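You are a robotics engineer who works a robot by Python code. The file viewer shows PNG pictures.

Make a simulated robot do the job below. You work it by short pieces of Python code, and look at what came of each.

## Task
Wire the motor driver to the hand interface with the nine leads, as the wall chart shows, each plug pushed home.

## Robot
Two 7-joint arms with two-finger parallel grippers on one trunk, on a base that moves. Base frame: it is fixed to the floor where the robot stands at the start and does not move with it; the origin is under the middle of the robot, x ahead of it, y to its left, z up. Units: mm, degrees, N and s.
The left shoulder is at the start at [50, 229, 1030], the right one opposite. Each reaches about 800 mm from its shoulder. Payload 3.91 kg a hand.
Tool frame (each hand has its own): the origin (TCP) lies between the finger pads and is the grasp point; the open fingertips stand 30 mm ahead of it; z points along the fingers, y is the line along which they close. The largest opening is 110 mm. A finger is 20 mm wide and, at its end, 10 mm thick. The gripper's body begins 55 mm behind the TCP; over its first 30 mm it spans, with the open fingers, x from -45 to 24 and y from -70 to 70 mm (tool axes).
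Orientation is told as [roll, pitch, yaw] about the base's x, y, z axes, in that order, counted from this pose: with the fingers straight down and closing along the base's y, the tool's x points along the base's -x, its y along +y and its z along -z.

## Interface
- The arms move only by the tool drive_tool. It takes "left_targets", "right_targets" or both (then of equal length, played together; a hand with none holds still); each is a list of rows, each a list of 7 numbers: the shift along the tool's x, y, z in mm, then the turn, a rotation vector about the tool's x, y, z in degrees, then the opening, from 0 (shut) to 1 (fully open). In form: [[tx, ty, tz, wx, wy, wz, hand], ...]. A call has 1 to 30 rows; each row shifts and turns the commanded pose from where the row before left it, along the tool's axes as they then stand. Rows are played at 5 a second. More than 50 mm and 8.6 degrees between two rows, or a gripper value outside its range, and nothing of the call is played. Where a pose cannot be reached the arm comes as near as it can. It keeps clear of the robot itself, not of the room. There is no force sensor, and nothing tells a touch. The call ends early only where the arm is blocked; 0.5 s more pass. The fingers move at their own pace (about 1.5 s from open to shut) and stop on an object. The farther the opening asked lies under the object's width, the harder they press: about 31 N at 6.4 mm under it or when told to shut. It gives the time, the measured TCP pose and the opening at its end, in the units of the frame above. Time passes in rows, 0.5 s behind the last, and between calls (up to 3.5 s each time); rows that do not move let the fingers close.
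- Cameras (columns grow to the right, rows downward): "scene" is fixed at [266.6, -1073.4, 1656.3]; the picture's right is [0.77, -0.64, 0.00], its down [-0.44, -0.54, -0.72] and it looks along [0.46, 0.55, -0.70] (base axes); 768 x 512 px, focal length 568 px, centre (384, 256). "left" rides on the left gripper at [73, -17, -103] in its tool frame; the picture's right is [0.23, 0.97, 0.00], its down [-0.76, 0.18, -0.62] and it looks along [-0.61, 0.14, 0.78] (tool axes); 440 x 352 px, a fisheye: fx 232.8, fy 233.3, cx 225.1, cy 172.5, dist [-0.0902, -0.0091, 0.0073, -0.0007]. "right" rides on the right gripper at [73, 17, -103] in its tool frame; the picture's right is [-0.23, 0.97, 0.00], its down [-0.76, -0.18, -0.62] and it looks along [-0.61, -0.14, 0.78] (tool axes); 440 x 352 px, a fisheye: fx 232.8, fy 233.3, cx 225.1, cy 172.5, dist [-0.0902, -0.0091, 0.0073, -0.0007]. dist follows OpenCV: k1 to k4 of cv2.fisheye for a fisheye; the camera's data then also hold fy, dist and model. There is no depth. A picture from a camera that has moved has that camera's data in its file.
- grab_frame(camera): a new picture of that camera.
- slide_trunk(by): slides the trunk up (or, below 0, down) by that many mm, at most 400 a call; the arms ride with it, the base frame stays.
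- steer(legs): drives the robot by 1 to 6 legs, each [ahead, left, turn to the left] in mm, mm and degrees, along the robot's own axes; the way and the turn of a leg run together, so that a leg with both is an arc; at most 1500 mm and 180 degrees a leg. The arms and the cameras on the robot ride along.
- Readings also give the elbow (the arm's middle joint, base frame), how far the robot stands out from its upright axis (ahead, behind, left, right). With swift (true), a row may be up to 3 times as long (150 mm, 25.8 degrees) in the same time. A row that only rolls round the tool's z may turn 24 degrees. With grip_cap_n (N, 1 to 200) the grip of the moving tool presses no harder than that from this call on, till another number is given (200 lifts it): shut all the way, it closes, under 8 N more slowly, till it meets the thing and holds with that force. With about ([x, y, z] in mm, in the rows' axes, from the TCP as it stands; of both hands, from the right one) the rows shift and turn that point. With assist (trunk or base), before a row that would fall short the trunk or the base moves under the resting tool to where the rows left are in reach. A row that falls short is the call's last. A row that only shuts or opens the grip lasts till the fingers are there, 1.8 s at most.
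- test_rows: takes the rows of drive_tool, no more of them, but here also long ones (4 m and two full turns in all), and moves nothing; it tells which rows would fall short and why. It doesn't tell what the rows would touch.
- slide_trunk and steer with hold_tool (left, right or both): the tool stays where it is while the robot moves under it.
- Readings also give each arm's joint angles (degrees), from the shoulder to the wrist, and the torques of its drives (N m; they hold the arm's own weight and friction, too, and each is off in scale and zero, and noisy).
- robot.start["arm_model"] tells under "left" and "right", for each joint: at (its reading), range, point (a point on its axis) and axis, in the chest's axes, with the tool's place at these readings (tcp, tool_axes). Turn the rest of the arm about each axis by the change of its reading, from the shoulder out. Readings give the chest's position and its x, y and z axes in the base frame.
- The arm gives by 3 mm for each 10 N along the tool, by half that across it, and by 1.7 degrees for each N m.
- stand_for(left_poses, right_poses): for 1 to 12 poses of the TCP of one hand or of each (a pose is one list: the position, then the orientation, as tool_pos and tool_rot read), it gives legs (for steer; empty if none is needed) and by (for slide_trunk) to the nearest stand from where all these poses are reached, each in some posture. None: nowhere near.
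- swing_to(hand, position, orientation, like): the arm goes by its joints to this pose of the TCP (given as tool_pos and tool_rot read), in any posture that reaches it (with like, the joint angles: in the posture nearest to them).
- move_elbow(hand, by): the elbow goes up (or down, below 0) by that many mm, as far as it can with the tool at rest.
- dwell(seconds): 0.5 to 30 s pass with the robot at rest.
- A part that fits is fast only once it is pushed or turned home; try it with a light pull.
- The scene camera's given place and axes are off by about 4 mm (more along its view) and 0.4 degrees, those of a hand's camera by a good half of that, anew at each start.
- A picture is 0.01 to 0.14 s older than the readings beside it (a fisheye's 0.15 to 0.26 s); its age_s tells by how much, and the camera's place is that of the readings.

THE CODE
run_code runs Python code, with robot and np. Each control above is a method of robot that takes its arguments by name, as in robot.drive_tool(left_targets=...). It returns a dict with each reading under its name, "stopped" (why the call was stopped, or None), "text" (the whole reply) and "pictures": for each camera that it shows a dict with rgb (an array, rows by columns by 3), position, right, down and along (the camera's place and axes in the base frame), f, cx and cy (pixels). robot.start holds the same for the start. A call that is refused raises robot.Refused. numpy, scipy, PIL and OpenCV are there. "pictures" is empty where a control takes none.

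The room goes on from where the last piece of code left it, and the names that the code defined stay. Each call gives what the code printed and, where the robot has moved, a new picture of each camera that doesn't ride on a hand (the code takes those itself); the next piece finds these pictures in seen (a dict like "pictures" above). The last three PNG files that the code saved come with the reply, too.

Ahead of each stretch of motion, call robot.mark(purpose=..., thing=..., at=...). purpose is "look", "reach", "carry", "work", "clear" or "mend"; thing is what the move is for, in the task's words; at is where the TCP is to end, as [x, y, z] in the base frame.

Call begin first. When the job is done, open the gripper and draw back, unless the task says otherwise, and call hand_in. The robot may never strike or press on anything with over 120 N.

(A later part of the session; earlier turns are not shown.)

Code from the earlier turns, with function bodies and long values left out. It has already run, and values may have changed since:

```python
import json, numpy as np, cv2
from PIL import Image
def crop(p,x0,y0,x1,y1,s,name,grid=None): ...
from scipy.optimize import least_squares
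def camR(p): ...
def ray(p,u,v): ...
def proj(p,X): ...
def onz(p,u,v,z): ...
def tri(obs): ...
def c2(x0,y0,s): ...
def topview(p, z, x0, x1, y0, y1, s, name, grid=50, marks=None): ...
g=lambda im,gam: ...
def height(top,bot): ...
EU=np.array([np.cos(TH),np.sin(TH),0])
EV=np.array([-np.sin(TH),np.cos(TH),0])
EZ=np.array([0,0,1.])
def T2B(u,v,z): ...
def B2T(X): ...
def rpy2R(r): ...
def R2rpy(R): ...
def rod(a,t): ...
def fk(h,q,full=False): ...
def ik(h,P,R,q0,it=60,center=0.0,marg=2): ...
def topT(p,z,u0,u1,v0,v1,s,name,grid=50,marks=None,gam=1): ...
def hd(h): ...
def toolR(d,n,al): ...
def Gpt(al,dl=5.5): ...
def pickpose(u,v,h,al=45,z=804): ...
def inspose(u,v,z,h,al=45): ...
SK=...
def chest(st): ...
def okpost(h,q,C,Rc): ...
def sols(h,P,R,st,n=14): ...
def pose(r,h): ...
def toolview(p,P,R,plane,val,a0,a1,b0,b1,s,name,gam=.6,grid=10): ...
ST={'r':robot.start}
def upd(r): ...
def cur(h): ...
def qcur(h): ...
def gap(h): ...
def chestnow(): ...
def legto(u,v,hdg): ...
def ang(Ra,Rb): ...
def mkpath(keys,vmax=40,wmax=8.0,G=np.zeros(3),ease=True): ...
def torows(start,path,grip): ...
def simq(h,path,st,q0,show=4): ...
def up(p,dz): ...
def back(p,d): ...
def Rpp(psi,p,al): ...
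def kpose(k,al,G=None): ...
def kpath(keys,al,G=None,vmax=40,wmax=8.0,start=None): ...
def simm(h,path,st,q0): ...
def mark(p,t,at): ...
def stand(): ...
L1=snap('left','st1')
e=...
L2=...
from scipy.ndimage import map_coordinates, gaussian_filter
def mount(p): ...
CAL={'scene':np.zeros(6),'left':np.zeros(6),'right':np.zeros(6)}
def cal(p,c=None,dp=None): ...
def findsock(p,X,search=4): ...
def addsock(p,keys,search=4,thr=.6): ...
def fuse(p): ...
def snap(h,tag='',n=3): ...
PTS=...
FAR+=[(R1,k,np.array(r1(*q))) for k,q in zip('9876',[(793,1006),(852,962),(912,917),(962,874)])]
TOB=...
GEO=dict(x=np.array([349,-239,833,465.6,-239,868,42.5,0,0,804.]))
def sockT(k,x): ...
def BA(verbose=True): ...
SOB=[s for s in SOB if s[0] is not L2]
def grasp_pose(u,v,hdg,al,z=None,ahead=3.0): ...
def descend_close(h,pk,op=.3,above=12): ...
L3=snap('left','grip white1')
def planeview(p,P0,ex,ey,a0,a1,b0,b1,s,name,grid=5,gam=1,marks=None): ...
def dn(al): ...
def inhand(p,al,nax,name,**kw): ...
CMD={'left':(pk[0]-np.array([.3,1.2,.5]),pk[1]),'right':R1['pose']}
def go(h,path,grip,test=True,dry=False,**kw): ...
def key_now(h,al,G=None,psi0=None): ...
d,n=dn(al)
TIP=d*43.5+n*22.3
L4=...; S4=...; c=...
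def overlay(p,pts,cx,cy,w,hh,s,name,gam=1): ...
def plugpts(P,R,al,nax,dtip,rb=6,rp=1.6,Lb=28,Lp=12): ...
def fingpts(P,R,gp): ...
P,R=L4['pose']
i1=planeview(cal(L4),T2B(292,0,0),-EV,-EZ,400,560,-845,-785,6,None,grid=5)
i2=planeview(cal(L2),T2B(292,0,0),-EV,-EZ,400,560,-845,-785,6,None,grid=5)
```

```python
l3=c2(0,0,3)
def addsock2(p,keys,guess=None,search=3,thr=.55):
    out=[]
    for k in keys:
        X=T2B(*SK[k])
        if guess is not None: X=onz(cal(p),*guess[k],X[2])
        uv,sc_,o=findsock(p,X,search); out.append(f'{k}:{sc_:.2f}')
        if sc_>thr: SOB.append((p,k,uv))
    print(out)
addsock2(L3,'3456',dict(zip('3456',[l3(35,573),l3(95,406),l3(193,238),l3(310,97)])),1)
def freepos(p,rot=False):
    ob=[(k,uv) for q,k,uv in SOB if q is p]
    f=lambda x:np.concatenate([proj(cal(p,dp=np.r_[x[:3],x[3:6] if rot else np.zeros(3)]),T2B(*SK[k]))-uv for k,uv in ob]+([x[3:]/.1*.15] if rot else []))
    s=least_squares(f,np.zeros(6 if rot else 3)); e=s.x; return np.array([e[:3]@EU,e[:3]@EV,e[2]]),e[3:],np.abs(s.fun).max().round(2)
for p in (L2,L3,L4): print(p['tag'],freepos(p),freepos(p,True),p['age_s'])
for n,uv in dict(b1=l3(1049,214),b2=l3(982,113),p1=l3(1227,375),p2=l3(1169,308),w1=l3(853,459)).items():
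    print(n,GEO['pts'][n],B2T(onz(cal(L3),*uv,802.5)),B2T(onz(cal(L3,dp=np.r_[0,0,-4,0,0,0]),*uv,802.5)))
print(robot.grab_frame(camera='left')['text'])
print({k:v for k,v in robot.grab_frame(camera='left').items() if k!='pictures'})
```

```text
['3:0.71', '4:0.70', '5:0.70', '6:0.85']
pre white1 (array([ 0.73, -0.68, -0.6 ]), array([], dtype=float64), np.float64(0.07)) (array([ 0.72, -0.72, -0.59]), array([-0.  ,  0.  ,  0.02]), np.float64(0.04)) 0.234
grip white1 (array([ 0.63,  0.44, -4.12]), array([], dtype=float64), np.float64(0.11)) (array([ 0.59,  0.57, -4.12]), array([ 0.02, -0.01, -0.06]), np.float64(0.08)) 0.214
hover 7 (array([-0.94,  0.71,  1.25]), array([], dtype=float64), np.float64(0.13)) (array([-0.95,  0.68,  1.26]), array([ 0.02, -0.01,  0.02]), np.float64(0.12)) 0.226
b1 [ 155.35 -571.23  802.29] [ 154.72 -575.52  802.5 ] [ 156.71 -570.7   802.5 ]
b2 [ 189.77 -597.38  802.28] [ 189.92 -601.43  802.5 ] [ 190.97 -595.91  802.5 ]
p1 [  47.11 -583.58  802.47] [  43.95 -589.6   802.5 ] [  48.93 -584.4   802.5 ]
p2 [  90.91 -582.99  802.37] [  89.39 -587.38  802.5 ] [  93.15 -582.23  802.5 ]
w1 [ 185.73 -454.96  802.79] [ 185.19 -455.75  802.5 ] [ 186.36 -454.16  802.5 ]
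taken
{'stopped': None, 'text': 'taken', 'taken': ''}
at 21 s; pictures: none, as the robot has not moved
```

```python
print(ST['r']['chest axes'],ST['r']['chest position'])
import inspect
PTS['b1'].append((L3,l3(1049,214))); PTS['b2'].append((L3,l3(982,113))); PTS['p1'].append((L3,l3(1227,375))); PTS['p2'].append((L3,l3(1169,308))); PTS['w1'].append((L3,l3(853,459)))
L3['sig']=3.0
def BA(verbose=True):
    pics=[]; 
    for p in [o[0] for o in SOB+FAR]+[o[0] for v in PTS.values() for o in v]:
        if p['cam']!='scene' and not any(p is q for q in pics): pics.append(p)
    idx={id(p):i for i,p in enumerate(pics)}
    names=list(PTS); X0=[GEO['pts'][n] for n in names]; thick=np.array([n[0] in 'gbo' for n in names])
    sig=np.array([[p.get('sig',.7)]*3+[.05]*3 for p in pics])
    x0=np.r_[CAL['scene'],CAL['left'],CAL['right'],GEO['x'],np.zeros(6*len(pics)),np.ravel(X0)]
    grp={}
    for lst,sg in((SOB,.2),(FAR,.6)):
        for p,k,uv in lst: grp.setdefault(id(p),(p,[]))[1].append((k,uv,sg if p['cam']!='scene' else .25))
    def res(x,rep=False):
        c=dict(scene=x[0:6],left=x[6:12],right=x[12:18]); G=x[18:28]; dp=x[28:28+6*len(pics)].reshape(-1,6); X=x[28+6*len(pics):].reshape(-1,3)
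        cache={}
        def cam(p):
            if id(p) not in cache: cache[id(p)]=cal(p,c[p['cam']],dp[idx[id(p)]] if id(p) in idx else None)
            return cache[id(p)]
        r=[c['scene']/[4,4,6,.4,.4,.4],c['left']/[2.3,2.3,2.3,.25,.25,.25],c['right']/[2.3,2.3,2.3,.25,.25,.25],(dp/sig).ravel(),[(G[7]-G[8])/.1]]
        SX={k:T2B(*sockT(k,G)) for k in SK}
        for p,ob in grp.values():
            e=proj(cam(p),np.array([SX[o[0]] for o in ob]))-np.array([o[1] for o in ob]); sg=np.array([o[2] for o in ob])[:,None]; r.append((e/sg).ravel())
            if rep:
                for o,e_ in zip(ob,e):
                    if np.abs(e_).max()>2.5*o[2]: print('sock',p['cam'],p.get('tag'),o[0],e_)
        for n,x_,tk in zip(names,X,thick):
            r.append([(x_[2]-G[9]-1.3*tk)/.5]); B=T2B(*x_)
            for p,uv in PTS[n]:
                e=proj(cam(p),B)-uv; r.append(e/.6)
                if rep and np.abs(e).max()>1.5: print('pt',n,p['cam'],p.get('tag'),e)
        for p,h,pt,uv,sg in TOB:
            P,R=p['pose'] if p['cam']==h else p['poses'][h]
            e=proj(cal(p,c[p['cam']]),P+R@np.array(pt))-uv; r.append(e/sg)
            if rep and verbose: print('tool',p['cam'],pt,e)
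        return np.concatenate(r)
    s=least_squares(res,x0,loss='soft_l1',f_scale=2,max_nfev=12); x=s.x; res(x,True)
    sd=np.sqrt(np.diag(np.linalg.inv(s.jac.T@s.jac)))
    for i,k in enumerate(('scene','left','right')): CAL[k]=x[6*i:6*i+6]; print(k,CAL[k],'+-',sd[6*i:6*i+6])
    GEO['x']=x[18:28]; print('geo',GEO['x'],'+-',sd[18:28])
    for k in SK: SK[k]=tuple(sockT(k,GEO['x']))
    GEO['pts']=dict(zip(names,x[28+6*len(pics):].reshape(-1,3)))
    for p,d in zip(pics,x[28:28+6*len(pics)].reshape(-1,6)): p['dp']=d
    print([(p.get('tag'),p['dp'][:3].round(1)) for p in pics])
BA()
P,R=L4['pose']; print('tip',B2T(P+L4['dp'][:3]+R@TIP),'socket',np.array(SK['7']),'cmd tip',B2T(CMD['left'][0]+CMD['left'][1]@TIP))
P,R=L3['pose']; print('corner z at grip',(P+L3['dp'][:3]+R@np.array([-10,0,30]))[2])
inhand(L4,45,22.5,'a.png')
```

```text
[[0.7422, -0.6701, -0.0002], [0.6701, 0.7422, 0.0], [0.0001, -0.0001, 1.0]] [200.0, -430.7, 1128.5]
tool scene (10, 21.85, 30) [ 0.25 -0.4 ]
tool scene (10, -21.85, 30) [-0.04 -0.86]
tool left (10, -16.85, 30) [1.58 0.21]
tool left (10, 16.85, 30) [-0.72 -1.21]
tool left (-10, 16.85, 30) [-1.03  0.61]
scene [-2.65  3.36  0.88 -0.09 -0.13  0.39] +- [3.14 2.65 2.41 0.13 0.16 0.13]
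left [-1.49 -0.42  2.43  0.11  0.27  0.29] +- [0.45 0.5  0.93 0.08 0.08 0.08]
right [ 1.2  -0.29  4.75 -0.15 -0.13 -0.29] +- [1.74 1.8  1.86 0.17 0.15 0.11]
geo [ 340.13 -247.64  835.24  454.83 -248.65  871.09   42.11   -0.21   -0.21  801.96] +- [0.93 0.92 0.99 1.59 1.74 1.93 0.13 0.11 0.13 1.06]
[('pre white1', array([ 0.3, -0.9,  0.5])), ('hover 7', array([-0.8,  1.1,  1.9])), ('grip white1', array([ 0.3,  0.4, -2.9])), ('st1', array([ 0.4, -0.6, -0.6])), ('st1', array([-0.1, -0.3, -0.2])), (None, array([ 0. ,  0.3, -0. ])), (None, array([-0.1,  0.6, -0.6]))]
tip [ 336.22 -500.34  850.  ] socket [ 339.19 -500.3   835.24] cmd tip [ 337.92 -499.81  849.58]
corner z at grip 797.6174338513285
at 21 s; pictures: a.png
```

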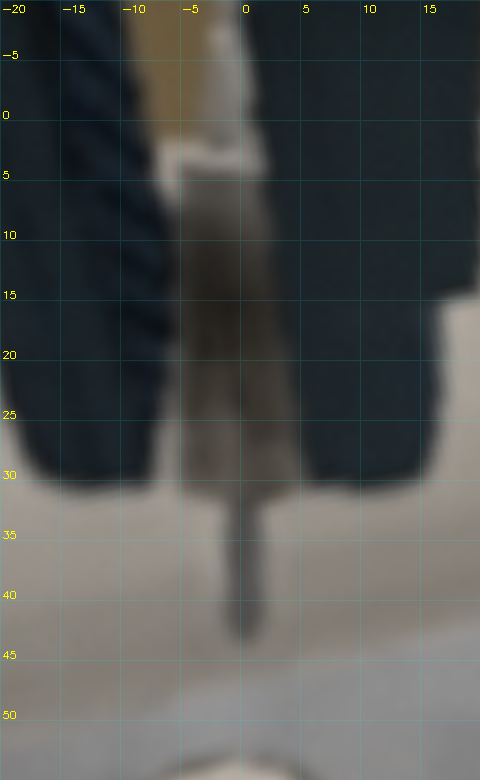

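```python
def shiftT(p,du,dv,dz): return (p[0]+du*EU+dv*EV+dz*EZ,p[1])
def locate(p,keys,search=3,add=True,thr=.55):
    """position error of a hand picture from the sockets in it"""
    ob=[];txt=[]
    for k in keys:
        uv,sc_,o=findsock(p,T2B(*SK[k]),search); txt.append(f'{k}:{sc_:.2f}')
        if sc_>thr: ob.append((k,uv))
    f=lambda x:np.concatenate([(proj(cal(p,dp=np.r_[x,0,0,0]),T2B(*SK[k]))-uv)/.15 for k,uv in ob]+[x/1.2])
    s=least_squares(f,np.zeros(3),loss='soft_l1',f_scale=2); p['dp']=np.r_[s.x,0,0,0]
    print(' '.join(txt),'dpT',np.array([s.x@EU,s.x@EV,s.x[2]]),'maxres px',(np.abs(s.fun[:-3]).max()*.15).round(2) if ob else None)
    if add: SOB.extend([(p,k,uv) for k,uv in ob if np.abs(proj(cal(p,dp=p['dp']),T2B(*SK[k]))-uv).max()<.6])
    return p['pose'][0]+s.x,p['pose'][1]
TIP=d*43.9+n*23.3+np.array([0,-.2,0])
P,R=L4['pose']; tip=B2T(P+L4['dp'][:3]+R@TIP); e=np.array(SK['7'])+[0,0,3]-tip; print(e)
tg=shiftT(CMD['left'],*e)
mark('carry','plug of the white lead',tg[0])
r=go('left',mkpath([CMD['left'],shiftT(CMD['left'],e[0],e[1],e[2]/2),tg],vmax=8),0)
L5=snap('left','near 7'); P,R=locate(L5,'56789'); print('tip-socket',B2T(P+R@TIP)-SK['7'],ST['r']['chest axes'])
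crop(L5,190,70,270,140,12,'a.png',10)
```

```text
Traceback (most recent call last):
  File "code31", line 14, in <module>
    TIP=d*43.9+n*23.3+np.array([0,-.2,0])
               ~^~~~~
TypeError: can't multiply sequence by non-int of type 'float'
at 21 s; pictures: none, as the robot has not moved
```

```python
def tipv(al,dd,nn,yy=0.):
    d_,n_=dn(al); return d_*dd+n_*nn+np.array([0,yy,0])
TIP=tipv(45,43.9,23.3,-.2)
P,R=L4['pose']; tip=B2T(P+L4['dp'][:3]+R@TIP); e=np.array(SK['7'])+[0,0,3]-tip; print(e)
tg=shiftT(CMD['left'],*e)
mark('carry','plug of the white lead',tg[0])
r=go('left',mkpath([CMD['left'],shiftT(CMD['left'],e[0],e[1],e[2]/2),tg],vmax=8),0)
L5=snap('left','near 7'); P,R=locate(L5,'56789'); print('tip-socket',B2T(P+R@TIP)-SK['7'],ST['r']['chest axes'])
crop(L5,190,70,270,140,12,'a.png',10)
```

```text
[  2.2    0.72 -11.37]
t=22.1 rows=3 errT=[-1.7  0.1  0.4] ang=0.22 gap=10.9 q=[  93.   57. -115.  110. -145.   46. -104.] tq=[11.53, -1.5, 6.35, 0.94, -0.13, -0.19, -0.12]
5:0.37 6:0.19 7:0.34 8:0.27 9:0.72 dpT [-0.27  0.59 -2.77] maxres px 0.02
tip-socket [-0.09  0.68  0.08] [[0.7423, -0.6701, 0.0002], [0.6701, 0.7423, 0.0], [-0.0002, 0.0001, 1.0]]
at 22 s; pictures: scene, a.png
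```

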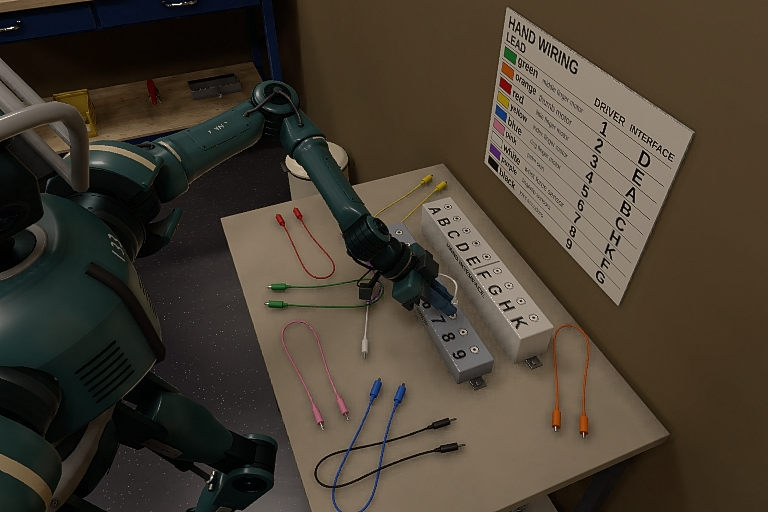

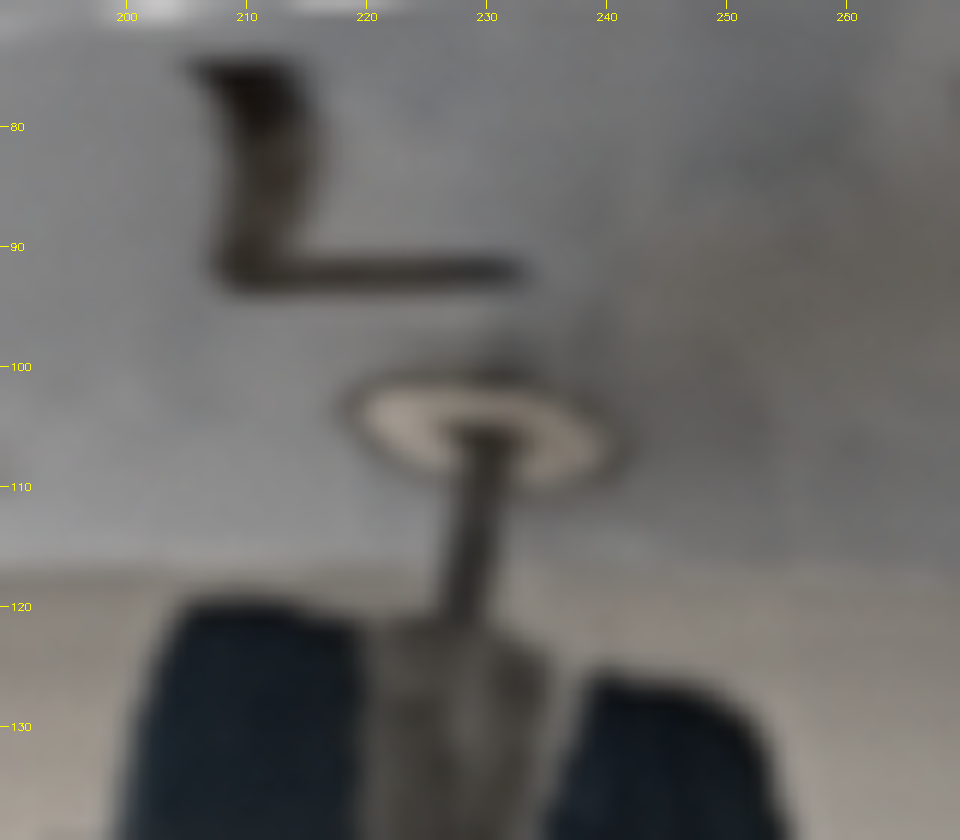

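```python
def settle(h,t=.5):
    r=upd(robot.dwell(seconds=t)); P,R=cur(h); e=P-CMD[h][0]
    print(f" settle t={r['time']} errT={np.array([e@EU,e@EV,e[2]]).round(1)} ang={ang(R,CMD[h][1]):.2f} gap={gap(h)} tq={r[h+'_joint torques']} chest={r['chest axes'][2][:2]} {r['chest position']}")
ims=[]
for i in range(2):
    settle('left'); L5=snap('left','near 7'); P,R=locate(L5,'5689',4,add=(i==1)); print('tip-socket',B2T(P+R@TIP)-SK['7'])
    ims.append(cv2.resize(L5['rgb'][80:135,200:260],None,fx=10,fy=10,interpolation=cv2.INTER_CUBIC))
Image.fromarray(np.hstack(ims)).save('a.png')
```

```text
settle t=22.7 errT=[-1.7  0.1  0.4] ang=0.22 gap=10.9 tq=[11.4, -0.55, 6.63, 1.2, -0.19, -0.09, -0.14] chest=[-0.0002, 0.0001] [199.7, -430.5, 1128.5]
5:0.35 6:0.19 8:0.29 9:0.71 dpT [-0.43  0.49 -3.32] maxres px 0.03
tip-socket [-0.28  0.58 -0.46]
 settle t=23.2 errT=[-1.6  0.1  0.4] ang=0.22 gap=10.9 tq=[11.1, -0.29, 6.57, 0.71, -0.23, 0.05, -0.14] chest=[-0.0002, 0.0001] [199.7, -430.6, 1128.5]
5:0.35 6:0.19 8:0.29 9:0.71 dpT [-0.49  0.43 -3.31] maxres px 0.03
tip-socket [-0.25  0.54 -0.47]
at 23 s; pictures: scene, a.png
```

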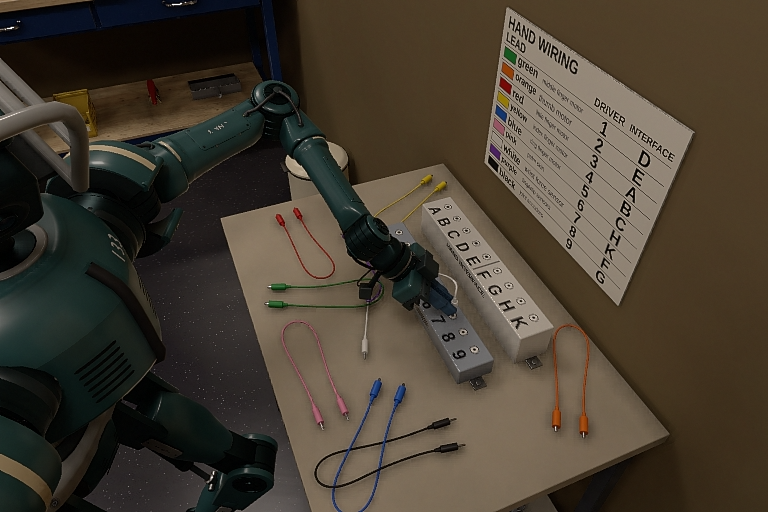

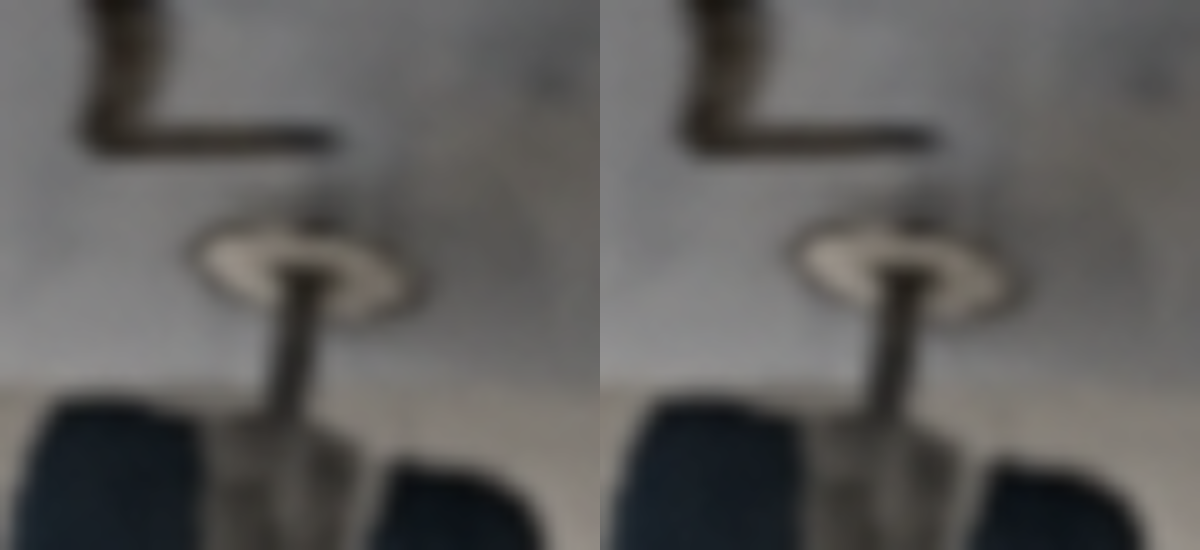

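```python
L2['sig']=5.;L4['sig']=5.;L3['sig']=.5;L5['sig']=.5
SOB=[s for s in SOB if s[0] is not L5]
def locate(p,keys,search=4,add=True,thr=.5):
    """position error of a hand picture from the sockets in it"""
    gray=p['rgb'].astype(float).mean(2); a=np.arange(-9.5,9.6,1.); U,V=np.meshgrid(a,a); rr_=np.hypot(U,V); m=rr_<=10
    T=gaussian_filter(((rr_>3)&(rr_<7.3)).astype(float)-.4*((rr_>=7.3)&(rr_<8.8)),1); T=T[m]-T[m].mean(); T/=np.linalg.norm(T)
    XX=np.array([T2B(*SK[k])+U[m][:,None]*EU+V[m][:,None]*EV for k in keys]); q=cal(p); Rc=camR(q); best=(-9,None)
    for i in np.arange(-search,search+.1,.7):
        for j in np.arange(-search,search+.1,.7):
            o=Rc[:,0]*i+Rc[:,1]*j; uv=proj(q,XX-o); x=map_coordinates(gray,[uv[...,1],uv[...,0]],order=1,mode='nearest'); x=x-x.mean(1,keepdims=True)
            s_=np.clip(x@T/(np.linalg.norm(x,axis=1)+1e-9),0,1); s_=(s_**2).sum()
            if s_>best[0]: best=(s_,o)
    ob=[];txt=[]
    for k in keys:
        X=T2B(*SK[k]); X=onz(q,*proj(q,X-best[1]),X[2]); uv,sc_,o=findsock(p,X,1); txt.append(f'{k}:{sc_:.2f}')
        if sc_>thr: ob.append((k,uv))
    f=lambda x:np.concatenate([(proj(cal(p,dp=np.r_[x,0,0,0]),T2B(*SK[k]))-uv)/.15 for k,uv in ob]+[x/(.7 if add else 3)])
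    s=least_squares(f,np.zeros(3),loss='soft_l1',f_scale=2); p['dp']=np.r_[s.x,0,0,0]
    print(' '.join(txt),'dpT',np.array([s.x@EU,s.x@EV,s.x[2]]),'maxres px',(np.abs(s.fun[:-3]).max()*.15).round(2) if ob else None)
    if add: SOB.extend([(p,k,uv) for k,uv in ob]); p['sig']=.5
    return p['pose'][0]+s.x,p['pose'][1]
locate(L5,'5689',5)
BA()
P,R=L3['pose']; print('corner z at grip',(P+L3['dp'][:3]+R@np.array([-10,0,30]))[2])
P,R=L5['pose']; P=P+L5['dp'][:3]
for nn in (22.3,23.3):
    o,dr=ray(cal(L4),*proj(cal(L4),L4['pose'][0]+L4['pose'][1]@tipv(45,43.5,22.5,-.2)))
    print(nn,'tip-socket',B2T(P+R@tipv(45,43.5+(nn-22.5)*.45,nn,-.2))-SK['7'])
inhand(L4,45,22.5,'a.png'); inhand(L5,45,22.5,'b.png')
```

```text
5:0.67 6:0.88 8:0.77 9:0.71 dpT [-0.46  0.12 -3.84] maxres px 0.48
tool scene (10, 21.85, 30) [ 0.05 -0.1 ]
tool scene (10, -21.85, 30) [-0.24 -0.56]
tool left (10, -16.85, 30) [1.68 0.82]
tool left (10, 16.85, 30) [-0.41 -0.58]
tool left (-10, 16.85, 30) [-0.77  1.26]
scene [-2.72  3.5   0.58 -0.05 -0.11  0.38] +- [3.12 2.62 2.36 0.13 0.16 0.13]
left [-1.51 -1.18  2.84  0.    0.22  0.29] +- [0.37 0.49 0.73 0.08 0.07 0.07]
right [ 1.12 -0.25  4.57 -0.19 -0.13 -0.26] +- [1.73 1.81 1.8  0.17 0.15 0.11]
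geo [ 340.45 -248.22  836.7   455.35 -248.7   871.75   42.09   -0.26   -0.24  802.47] +- [0.81 0.78 0.77 1.52 1.67 1.81 0.13 0.1  0.12 0.88]
[('pre white1', array([ 0.2, -1. ,  2.2])), ('hover 7', array([-1.1,  1. ,  3.9])), ('grip white1', array([ 0.2,  0.5, -1.1])), ('near 7', array([-0.1,  0.2, -1. ])), ('near 7', array([-0.5,  0.2, -1.9])), ('st1', array([ 0.5, -0.4, -0.2])), ('st1', array([-0.1, -0.2, -0.1])), (None, array([ 0. ,  0.2, -0. ])), (None, array([ 0. ,  0.4, -0.3]))]
corner z at grip 799.4060114742325
22.3 tip-socket [-1.29  1.06  0.01]
23.3 tip-socket [-0.42  0.56 -0.43]
at 23 s; pictures: a.png, b.png
```

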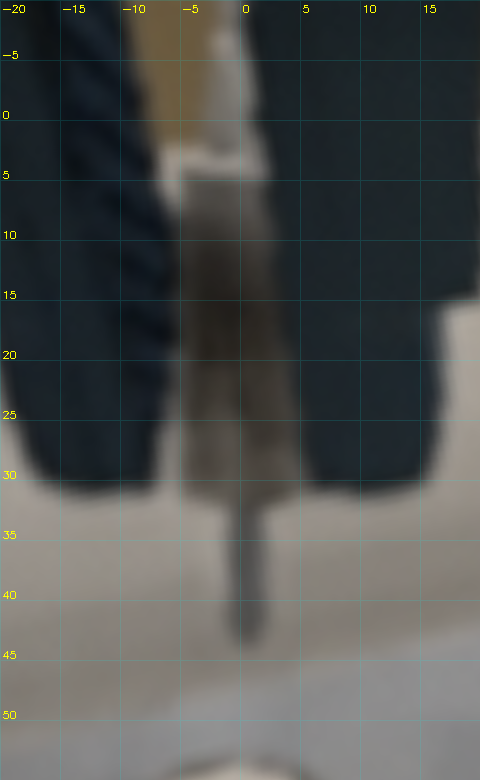

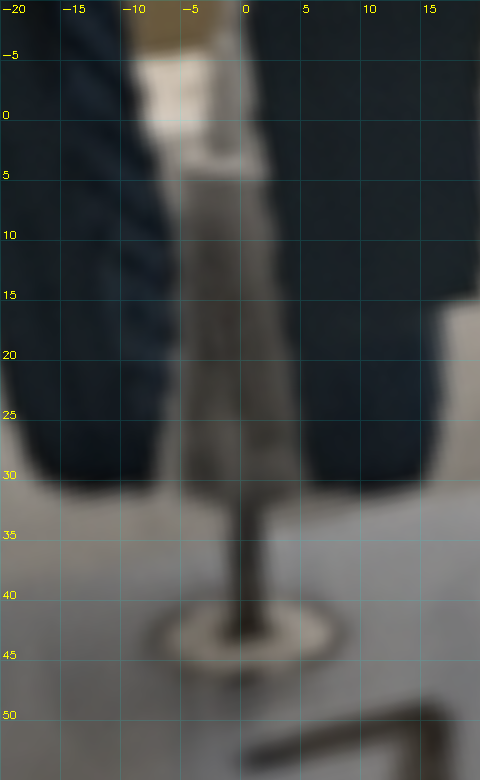

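```python
SOB=[s for s in SOB if s[0].get('tag')!='near 7' or s[0] is L5]
def Rn(h,al): return CMD[h][1]@dn(al)[1]
c0=CMD['left']; nv=Rn('left',45)
mark('work','plug of the white lead',c0[0]-EZ*13)
path=[(c0[0]+nv*.8-EZ*1,c0[1]),(c0[0]+nv*.8-EZ*4,c0[1]),(c0[0]+nv*.8-EZ*7,c0[1])]; path+=[path[-1]]*2
r=go('left',path,0); print(r['chest axes'][2])
L6=snap('left','in 7'); P,R=locate(L6,'5689',5,add=False); print('tip-socket',B2T(P+R@TIP)-SK['7']); inhand(L6,45,22.5,'a.png')
```

```text
t=24.2 rows=5 errT=[-1.6  0.   1.4] ang=0.25 gap=10.9 q=[  92.   57. -115.  109. -146.   45. -103.] tq=[10.77, -1.91, 6.02, 0.7, -0.23, -0.14, -0.14]
[-0.0006, 0.0003, 1.0]
5:0.68 6:0.81 8:0.73 9:0.69 dpT [-1.77  0.42 -1.76] maxres px 0.23
tip-socket [-1.01  0.62 -6.19]
at 24 s; pictures: scene, a.png
```

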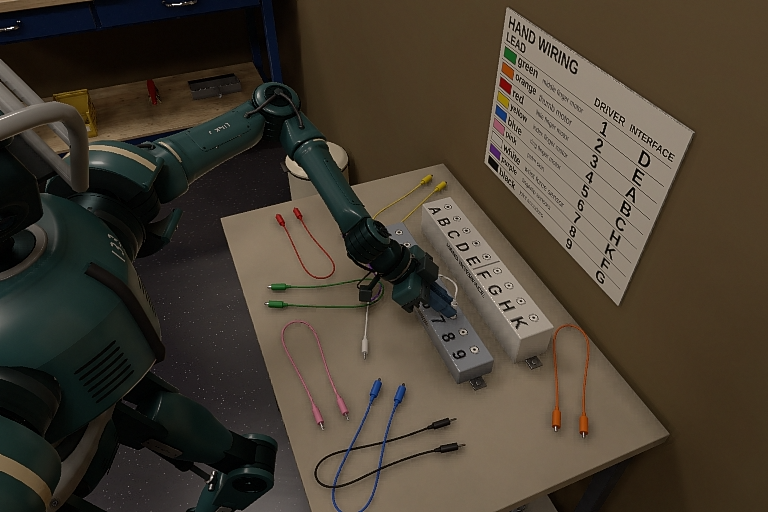

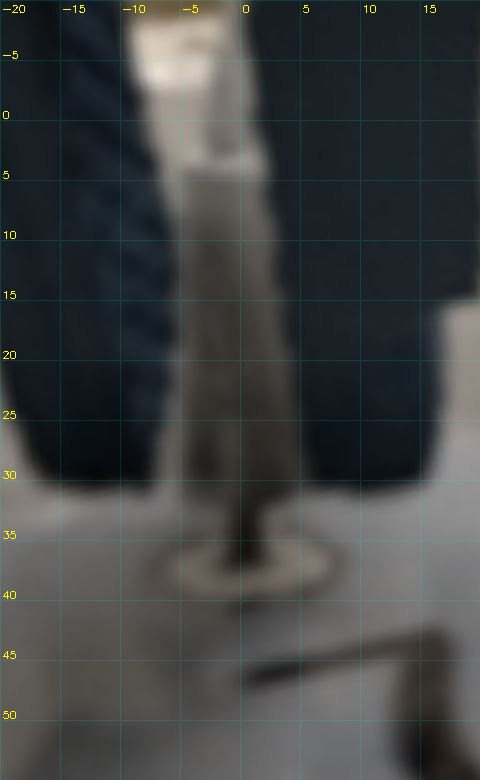

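```python
c0=CMD['left']
path=[(c0[0]-EZ*z,c0[1]) for z in (4,8,10.5,10.5,10.5)]
r=go('left',path,0); print(r['chest axes'][2])
L7=snap('left','home 7'); P,R=locate(L7,'5689',5,add=False); print('tip-socket',B2T(P+R@TIP)-SK['7']); inhand(L7,45,22.5,'a.png',gam=.6)
```

```text
t=25.3 rows=5 errT=[ 0.  -0.4  5.4] ang=0.61 gap=10.9 q=[  90.   57. -115.  109. -148.   45. -102.] tq=[7.75, -2.42, 3.72, 0.42, 0.21, -0.11, -0.09]
[-0.0013, 0.0007, 1.0]
5:0.65 6:0.73 8:0.68 9:0.61 dpT [-2.33 -0.01 -1.51] maxres px 0.66
tip-socket [ -0.18   0.06 -12.6 ]
at 25 s; pictures: scene, a.png
```

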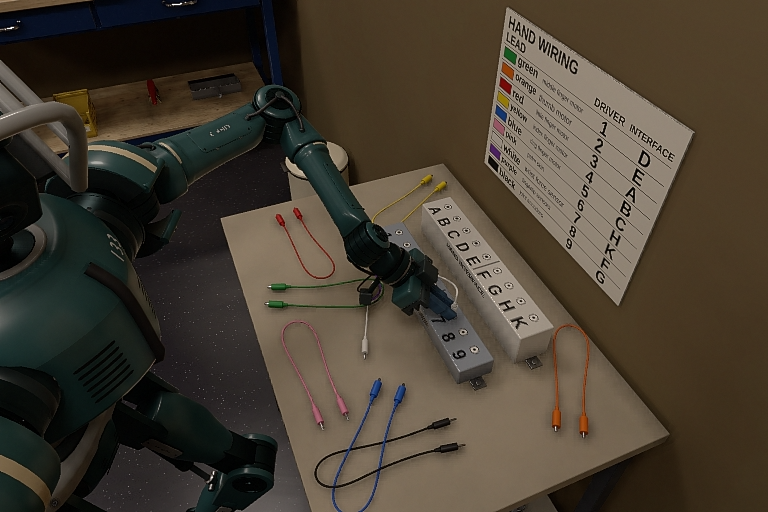

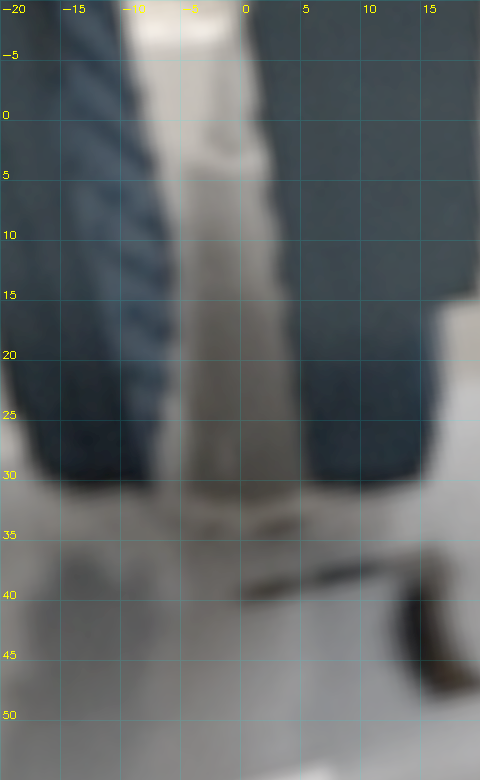

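```python
c0=CMD['left']
path=[(c0[0]-EZ*z,c0[1]) for z in (3,5,5,5)]
r=go('left',path,0); print(r['chest axes'][2])
L8=snap('left','home 7'); P,R=locate(L8,'5689',5,add=False); print('tip-socket',B2T(P+R@TIP)-SK['7']); 
Image.fromarray(np.hstack([inhand(L7,45,22.5,None,gam=.6),inhand(L8,45,22.5,None,gam=.6)])).save('a.png')
```

```text
t=26.2 rows=4 errT=[-0.3 -0.2 10.1] ang=1.21 gap=10.9 q=[  90.   57. -115.  109. -149.   45. -101.] tq=[4.83, -1.14, 1.07, 0.49, 0.65, 0.16, -0.05]
[-0.002, 0.001, 1.0]
5:0.65 6:0.70 8:0.68 9:0.61 dpT [-2.49  0.1  -1.69] maxres px 0.15
tip-socket [ -0.1    0.04 -12.97]
at 26 s; pictures: scene, a.png
```

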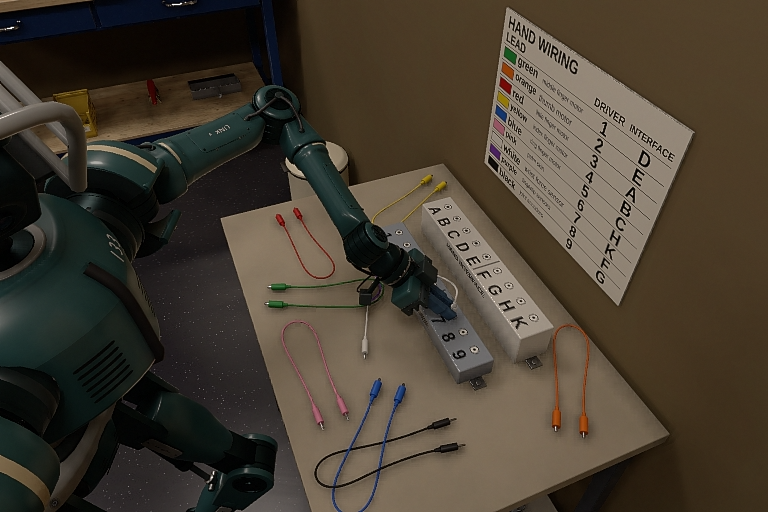

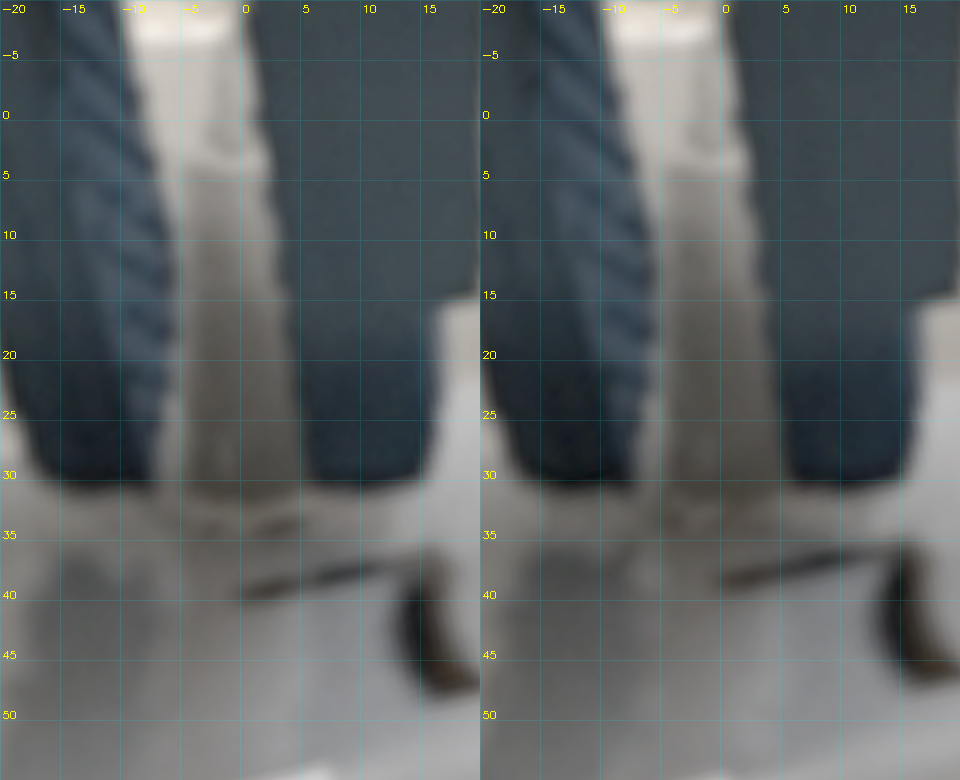

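```python
def force(h,tq,tq0):
    q=qcur(h); p,r_,pts,axs=fk(h,q,True); tip=p+r_@np.array([0,0,30]); J=np.cross(axs,tip-pts)/1000
    dt=np.array(tq)-np.array(tq0); w=1/np.array([.4,.4,.25,.2,.08,.08,.08])
    return -np.linalg.lstsq(J*w[:,None],dt*w,rcond=None)[0]
tq0=[11.3,-.7,6.5,.95,-.18,-.08,-.13]
print(force('left',[4.83,-1.14,1.07,.49,.65,.16,-.05],tq0),force('left',[7.75,-2.42,3.72,.42,.21,-.11,-.09],tq0))
c0=CMD['left']
path=[(c0[0]+EZ*z,c0[1]) for z in (6,11,13,13,13)]
r=go('left',path,0); print(r['chest axes'][2],force('left',r['left_joint torques'],tq0))
L9=snap('left','pull 7'); P,R=locate(L9,'5689',5,add=False); print('tip-socket',B2T(P+R@TIP)-SK['7']); 
Image.fromarray(np.hstack([inhand(L8,45,22.5,None,gam=.6),inhand(L9,45,22.5,None,gam=.6)])).save('a.png')
```

```text
[-3.98  0.76 14.01] [-5.09  1.65  9.47]
t=27.3 rows=5 errT=[ 0.4 -0.7 -2.2] ang=0.37 gap=10.9 q=[  91.   56. -115.  109. -146.   45. -103.] tq=[15.06, -1.03, 9.23, 0.21, -0.69, 0.03, -0.13]
[0.0002, -0.0001, 1.0] [-0.19 -1.16 -6.14]
5:0.65 6:0.78 8:0.69 9:0.62 dpT [-1.95  0.1  -1.92] maxres px 0.22
tip-socket [ -0.29   0.14 -12.82]
at 27 s; pictures: scene, a.png
```

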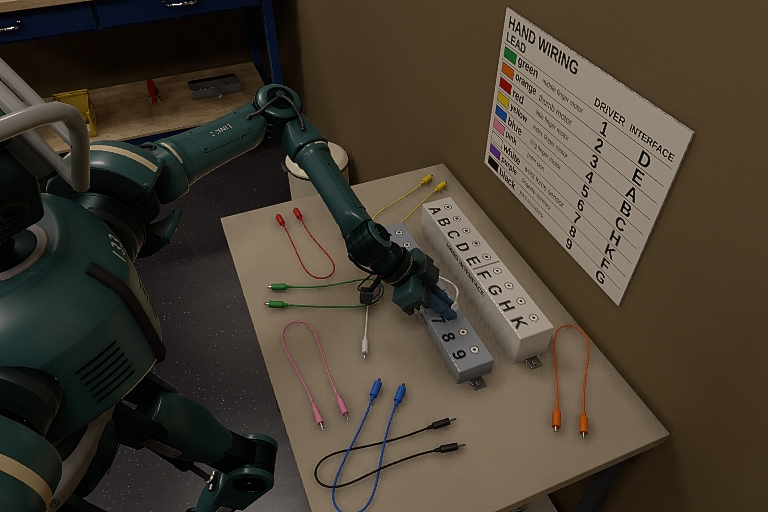

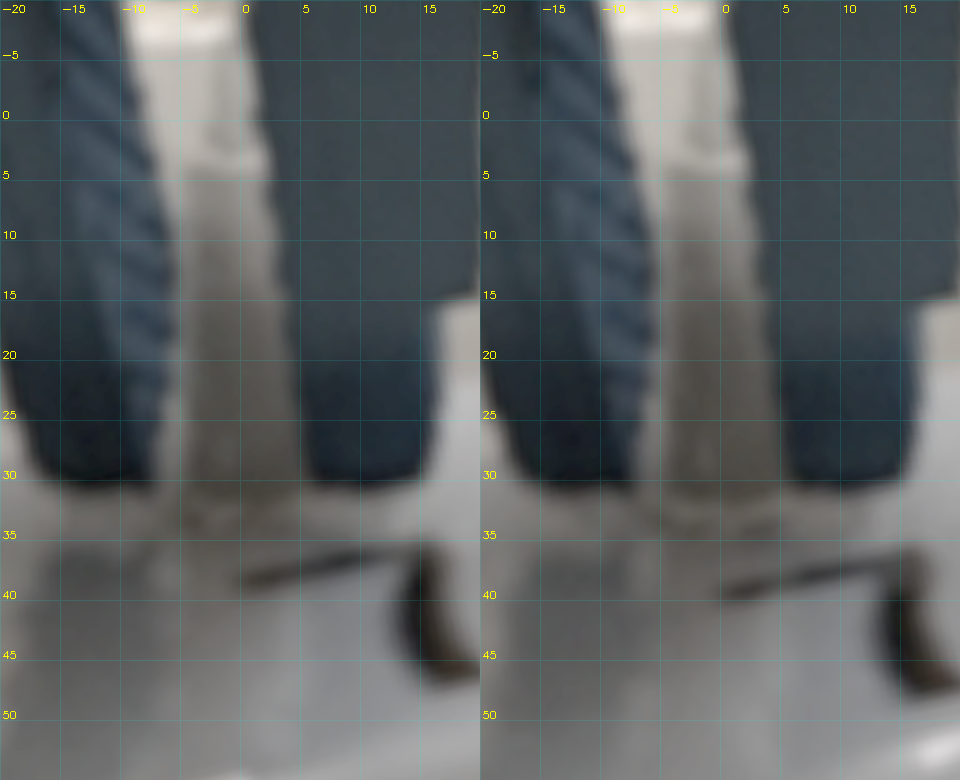

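```python
c0=CMD['left']
path=[(c0[0]-EZ*z,c0[1]) for z in (7,14,19,19,19)]
r=go('left',path,0); print(r['chest axes'][2],force('left',r['left_joint torques'],tq0))
L10=snap('left','press 7'); P,R=locate(L10,'5689',5,add=False); print('tip-socket',B2T(P+R@TIP)-SK['7']); 
Image.fromarray(np.hstack([inhand(L9,45,22.5,None,gam=.6),inhand(L10,45,22.5,None,gam=.6)])).save('a.png')
```

```text
t=28.4 rows=5 errT=[-1.2  0.1 15. ] ang=1.87 gap=10.9 q=[  91.   56. -116.  109. -150.   44. -100.] tq=[1.13, -2.48, -1.99, 0.47, 1.09, 0.07, -0.07]
[-0.0029, 0.0015, 1.0] [-7.48  2.22 22.79]
5:0.57 6:0.73 8:0.68 9:0.61 dpT [-1.89 -0.1  -1.24] maxres px 0.2
tip-socket [  0.29  -0.27 -13.08]
at 28 s; pictures: scene, a.png
```

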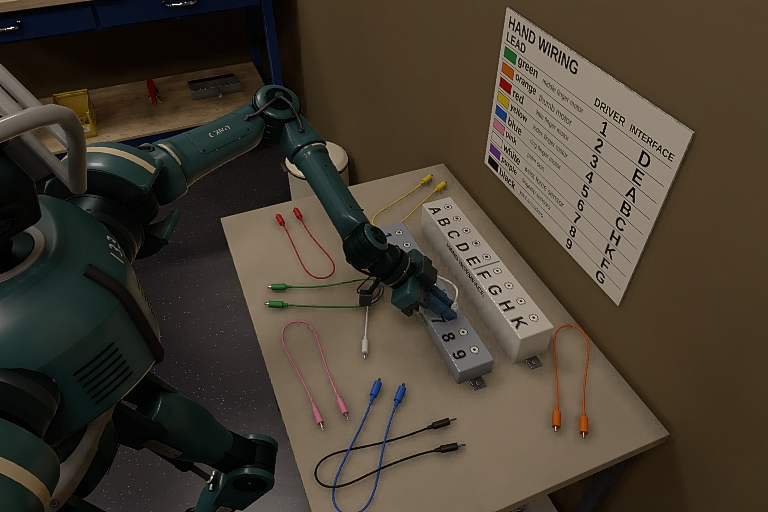

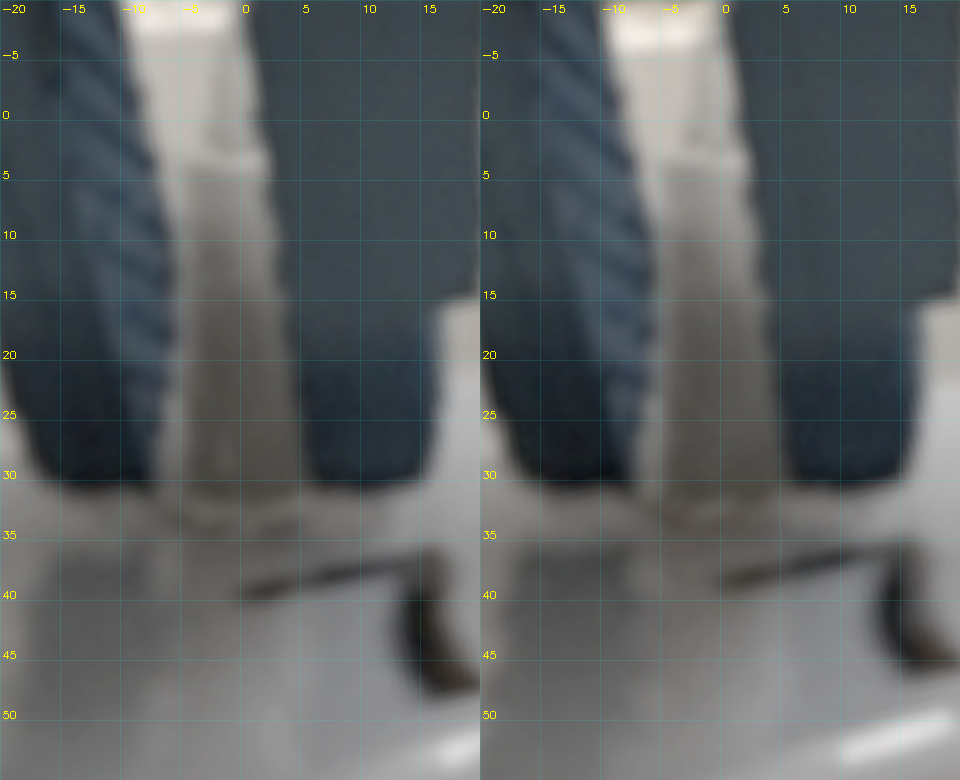

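```python
c0=CMD['left']
mark('clear','plug of the white lead',c0[0]+EZ*15)
p1=(c0[0]+EZ*14.8,c0[1])
r=go('left',[(c0[0]+EZ*8,c0[1]),p1,p1,p1,p1],[0,0,.26,.26,.26])
L11=snap('left','open 7'); P,R=locate(L11,'5689',5,add=False); print('tip-socket',B2T(P+R@TIP)-SK['7'])
Image.fromarray(np.hstack([inhand(L9,45,22.5,None,gam=.6),inhand(L11,45,22.5,None,gam=.6)])).save('a.png')
S=snap('scene'); topT(cal(S),805,0,420,-640,-20,2.2,'b.png',gam=.7)
Rr=snap('right'); crop(Rr,330,20,440,170,8,'c.png')
```

```text
t=29.7 rows=5 errT=[ 0.5 -1.1  0.5] ang=0.43 gap=28.4 q=[  92.   56. -117.  109. -147.   45. -102.] tq=[11.03, -1.68, 6.2, 1.77, -0.16, -0.05, -0.12]
5:0.59 6:0.75 8:0.66 9:0.64 dpT [-1.28 -0.28 -1.84] maxres px 0.37
tip-socket [  1.4   -0.72 -14.31]
at 30 s; pictures: scene, a.png, b.png, c.png
```

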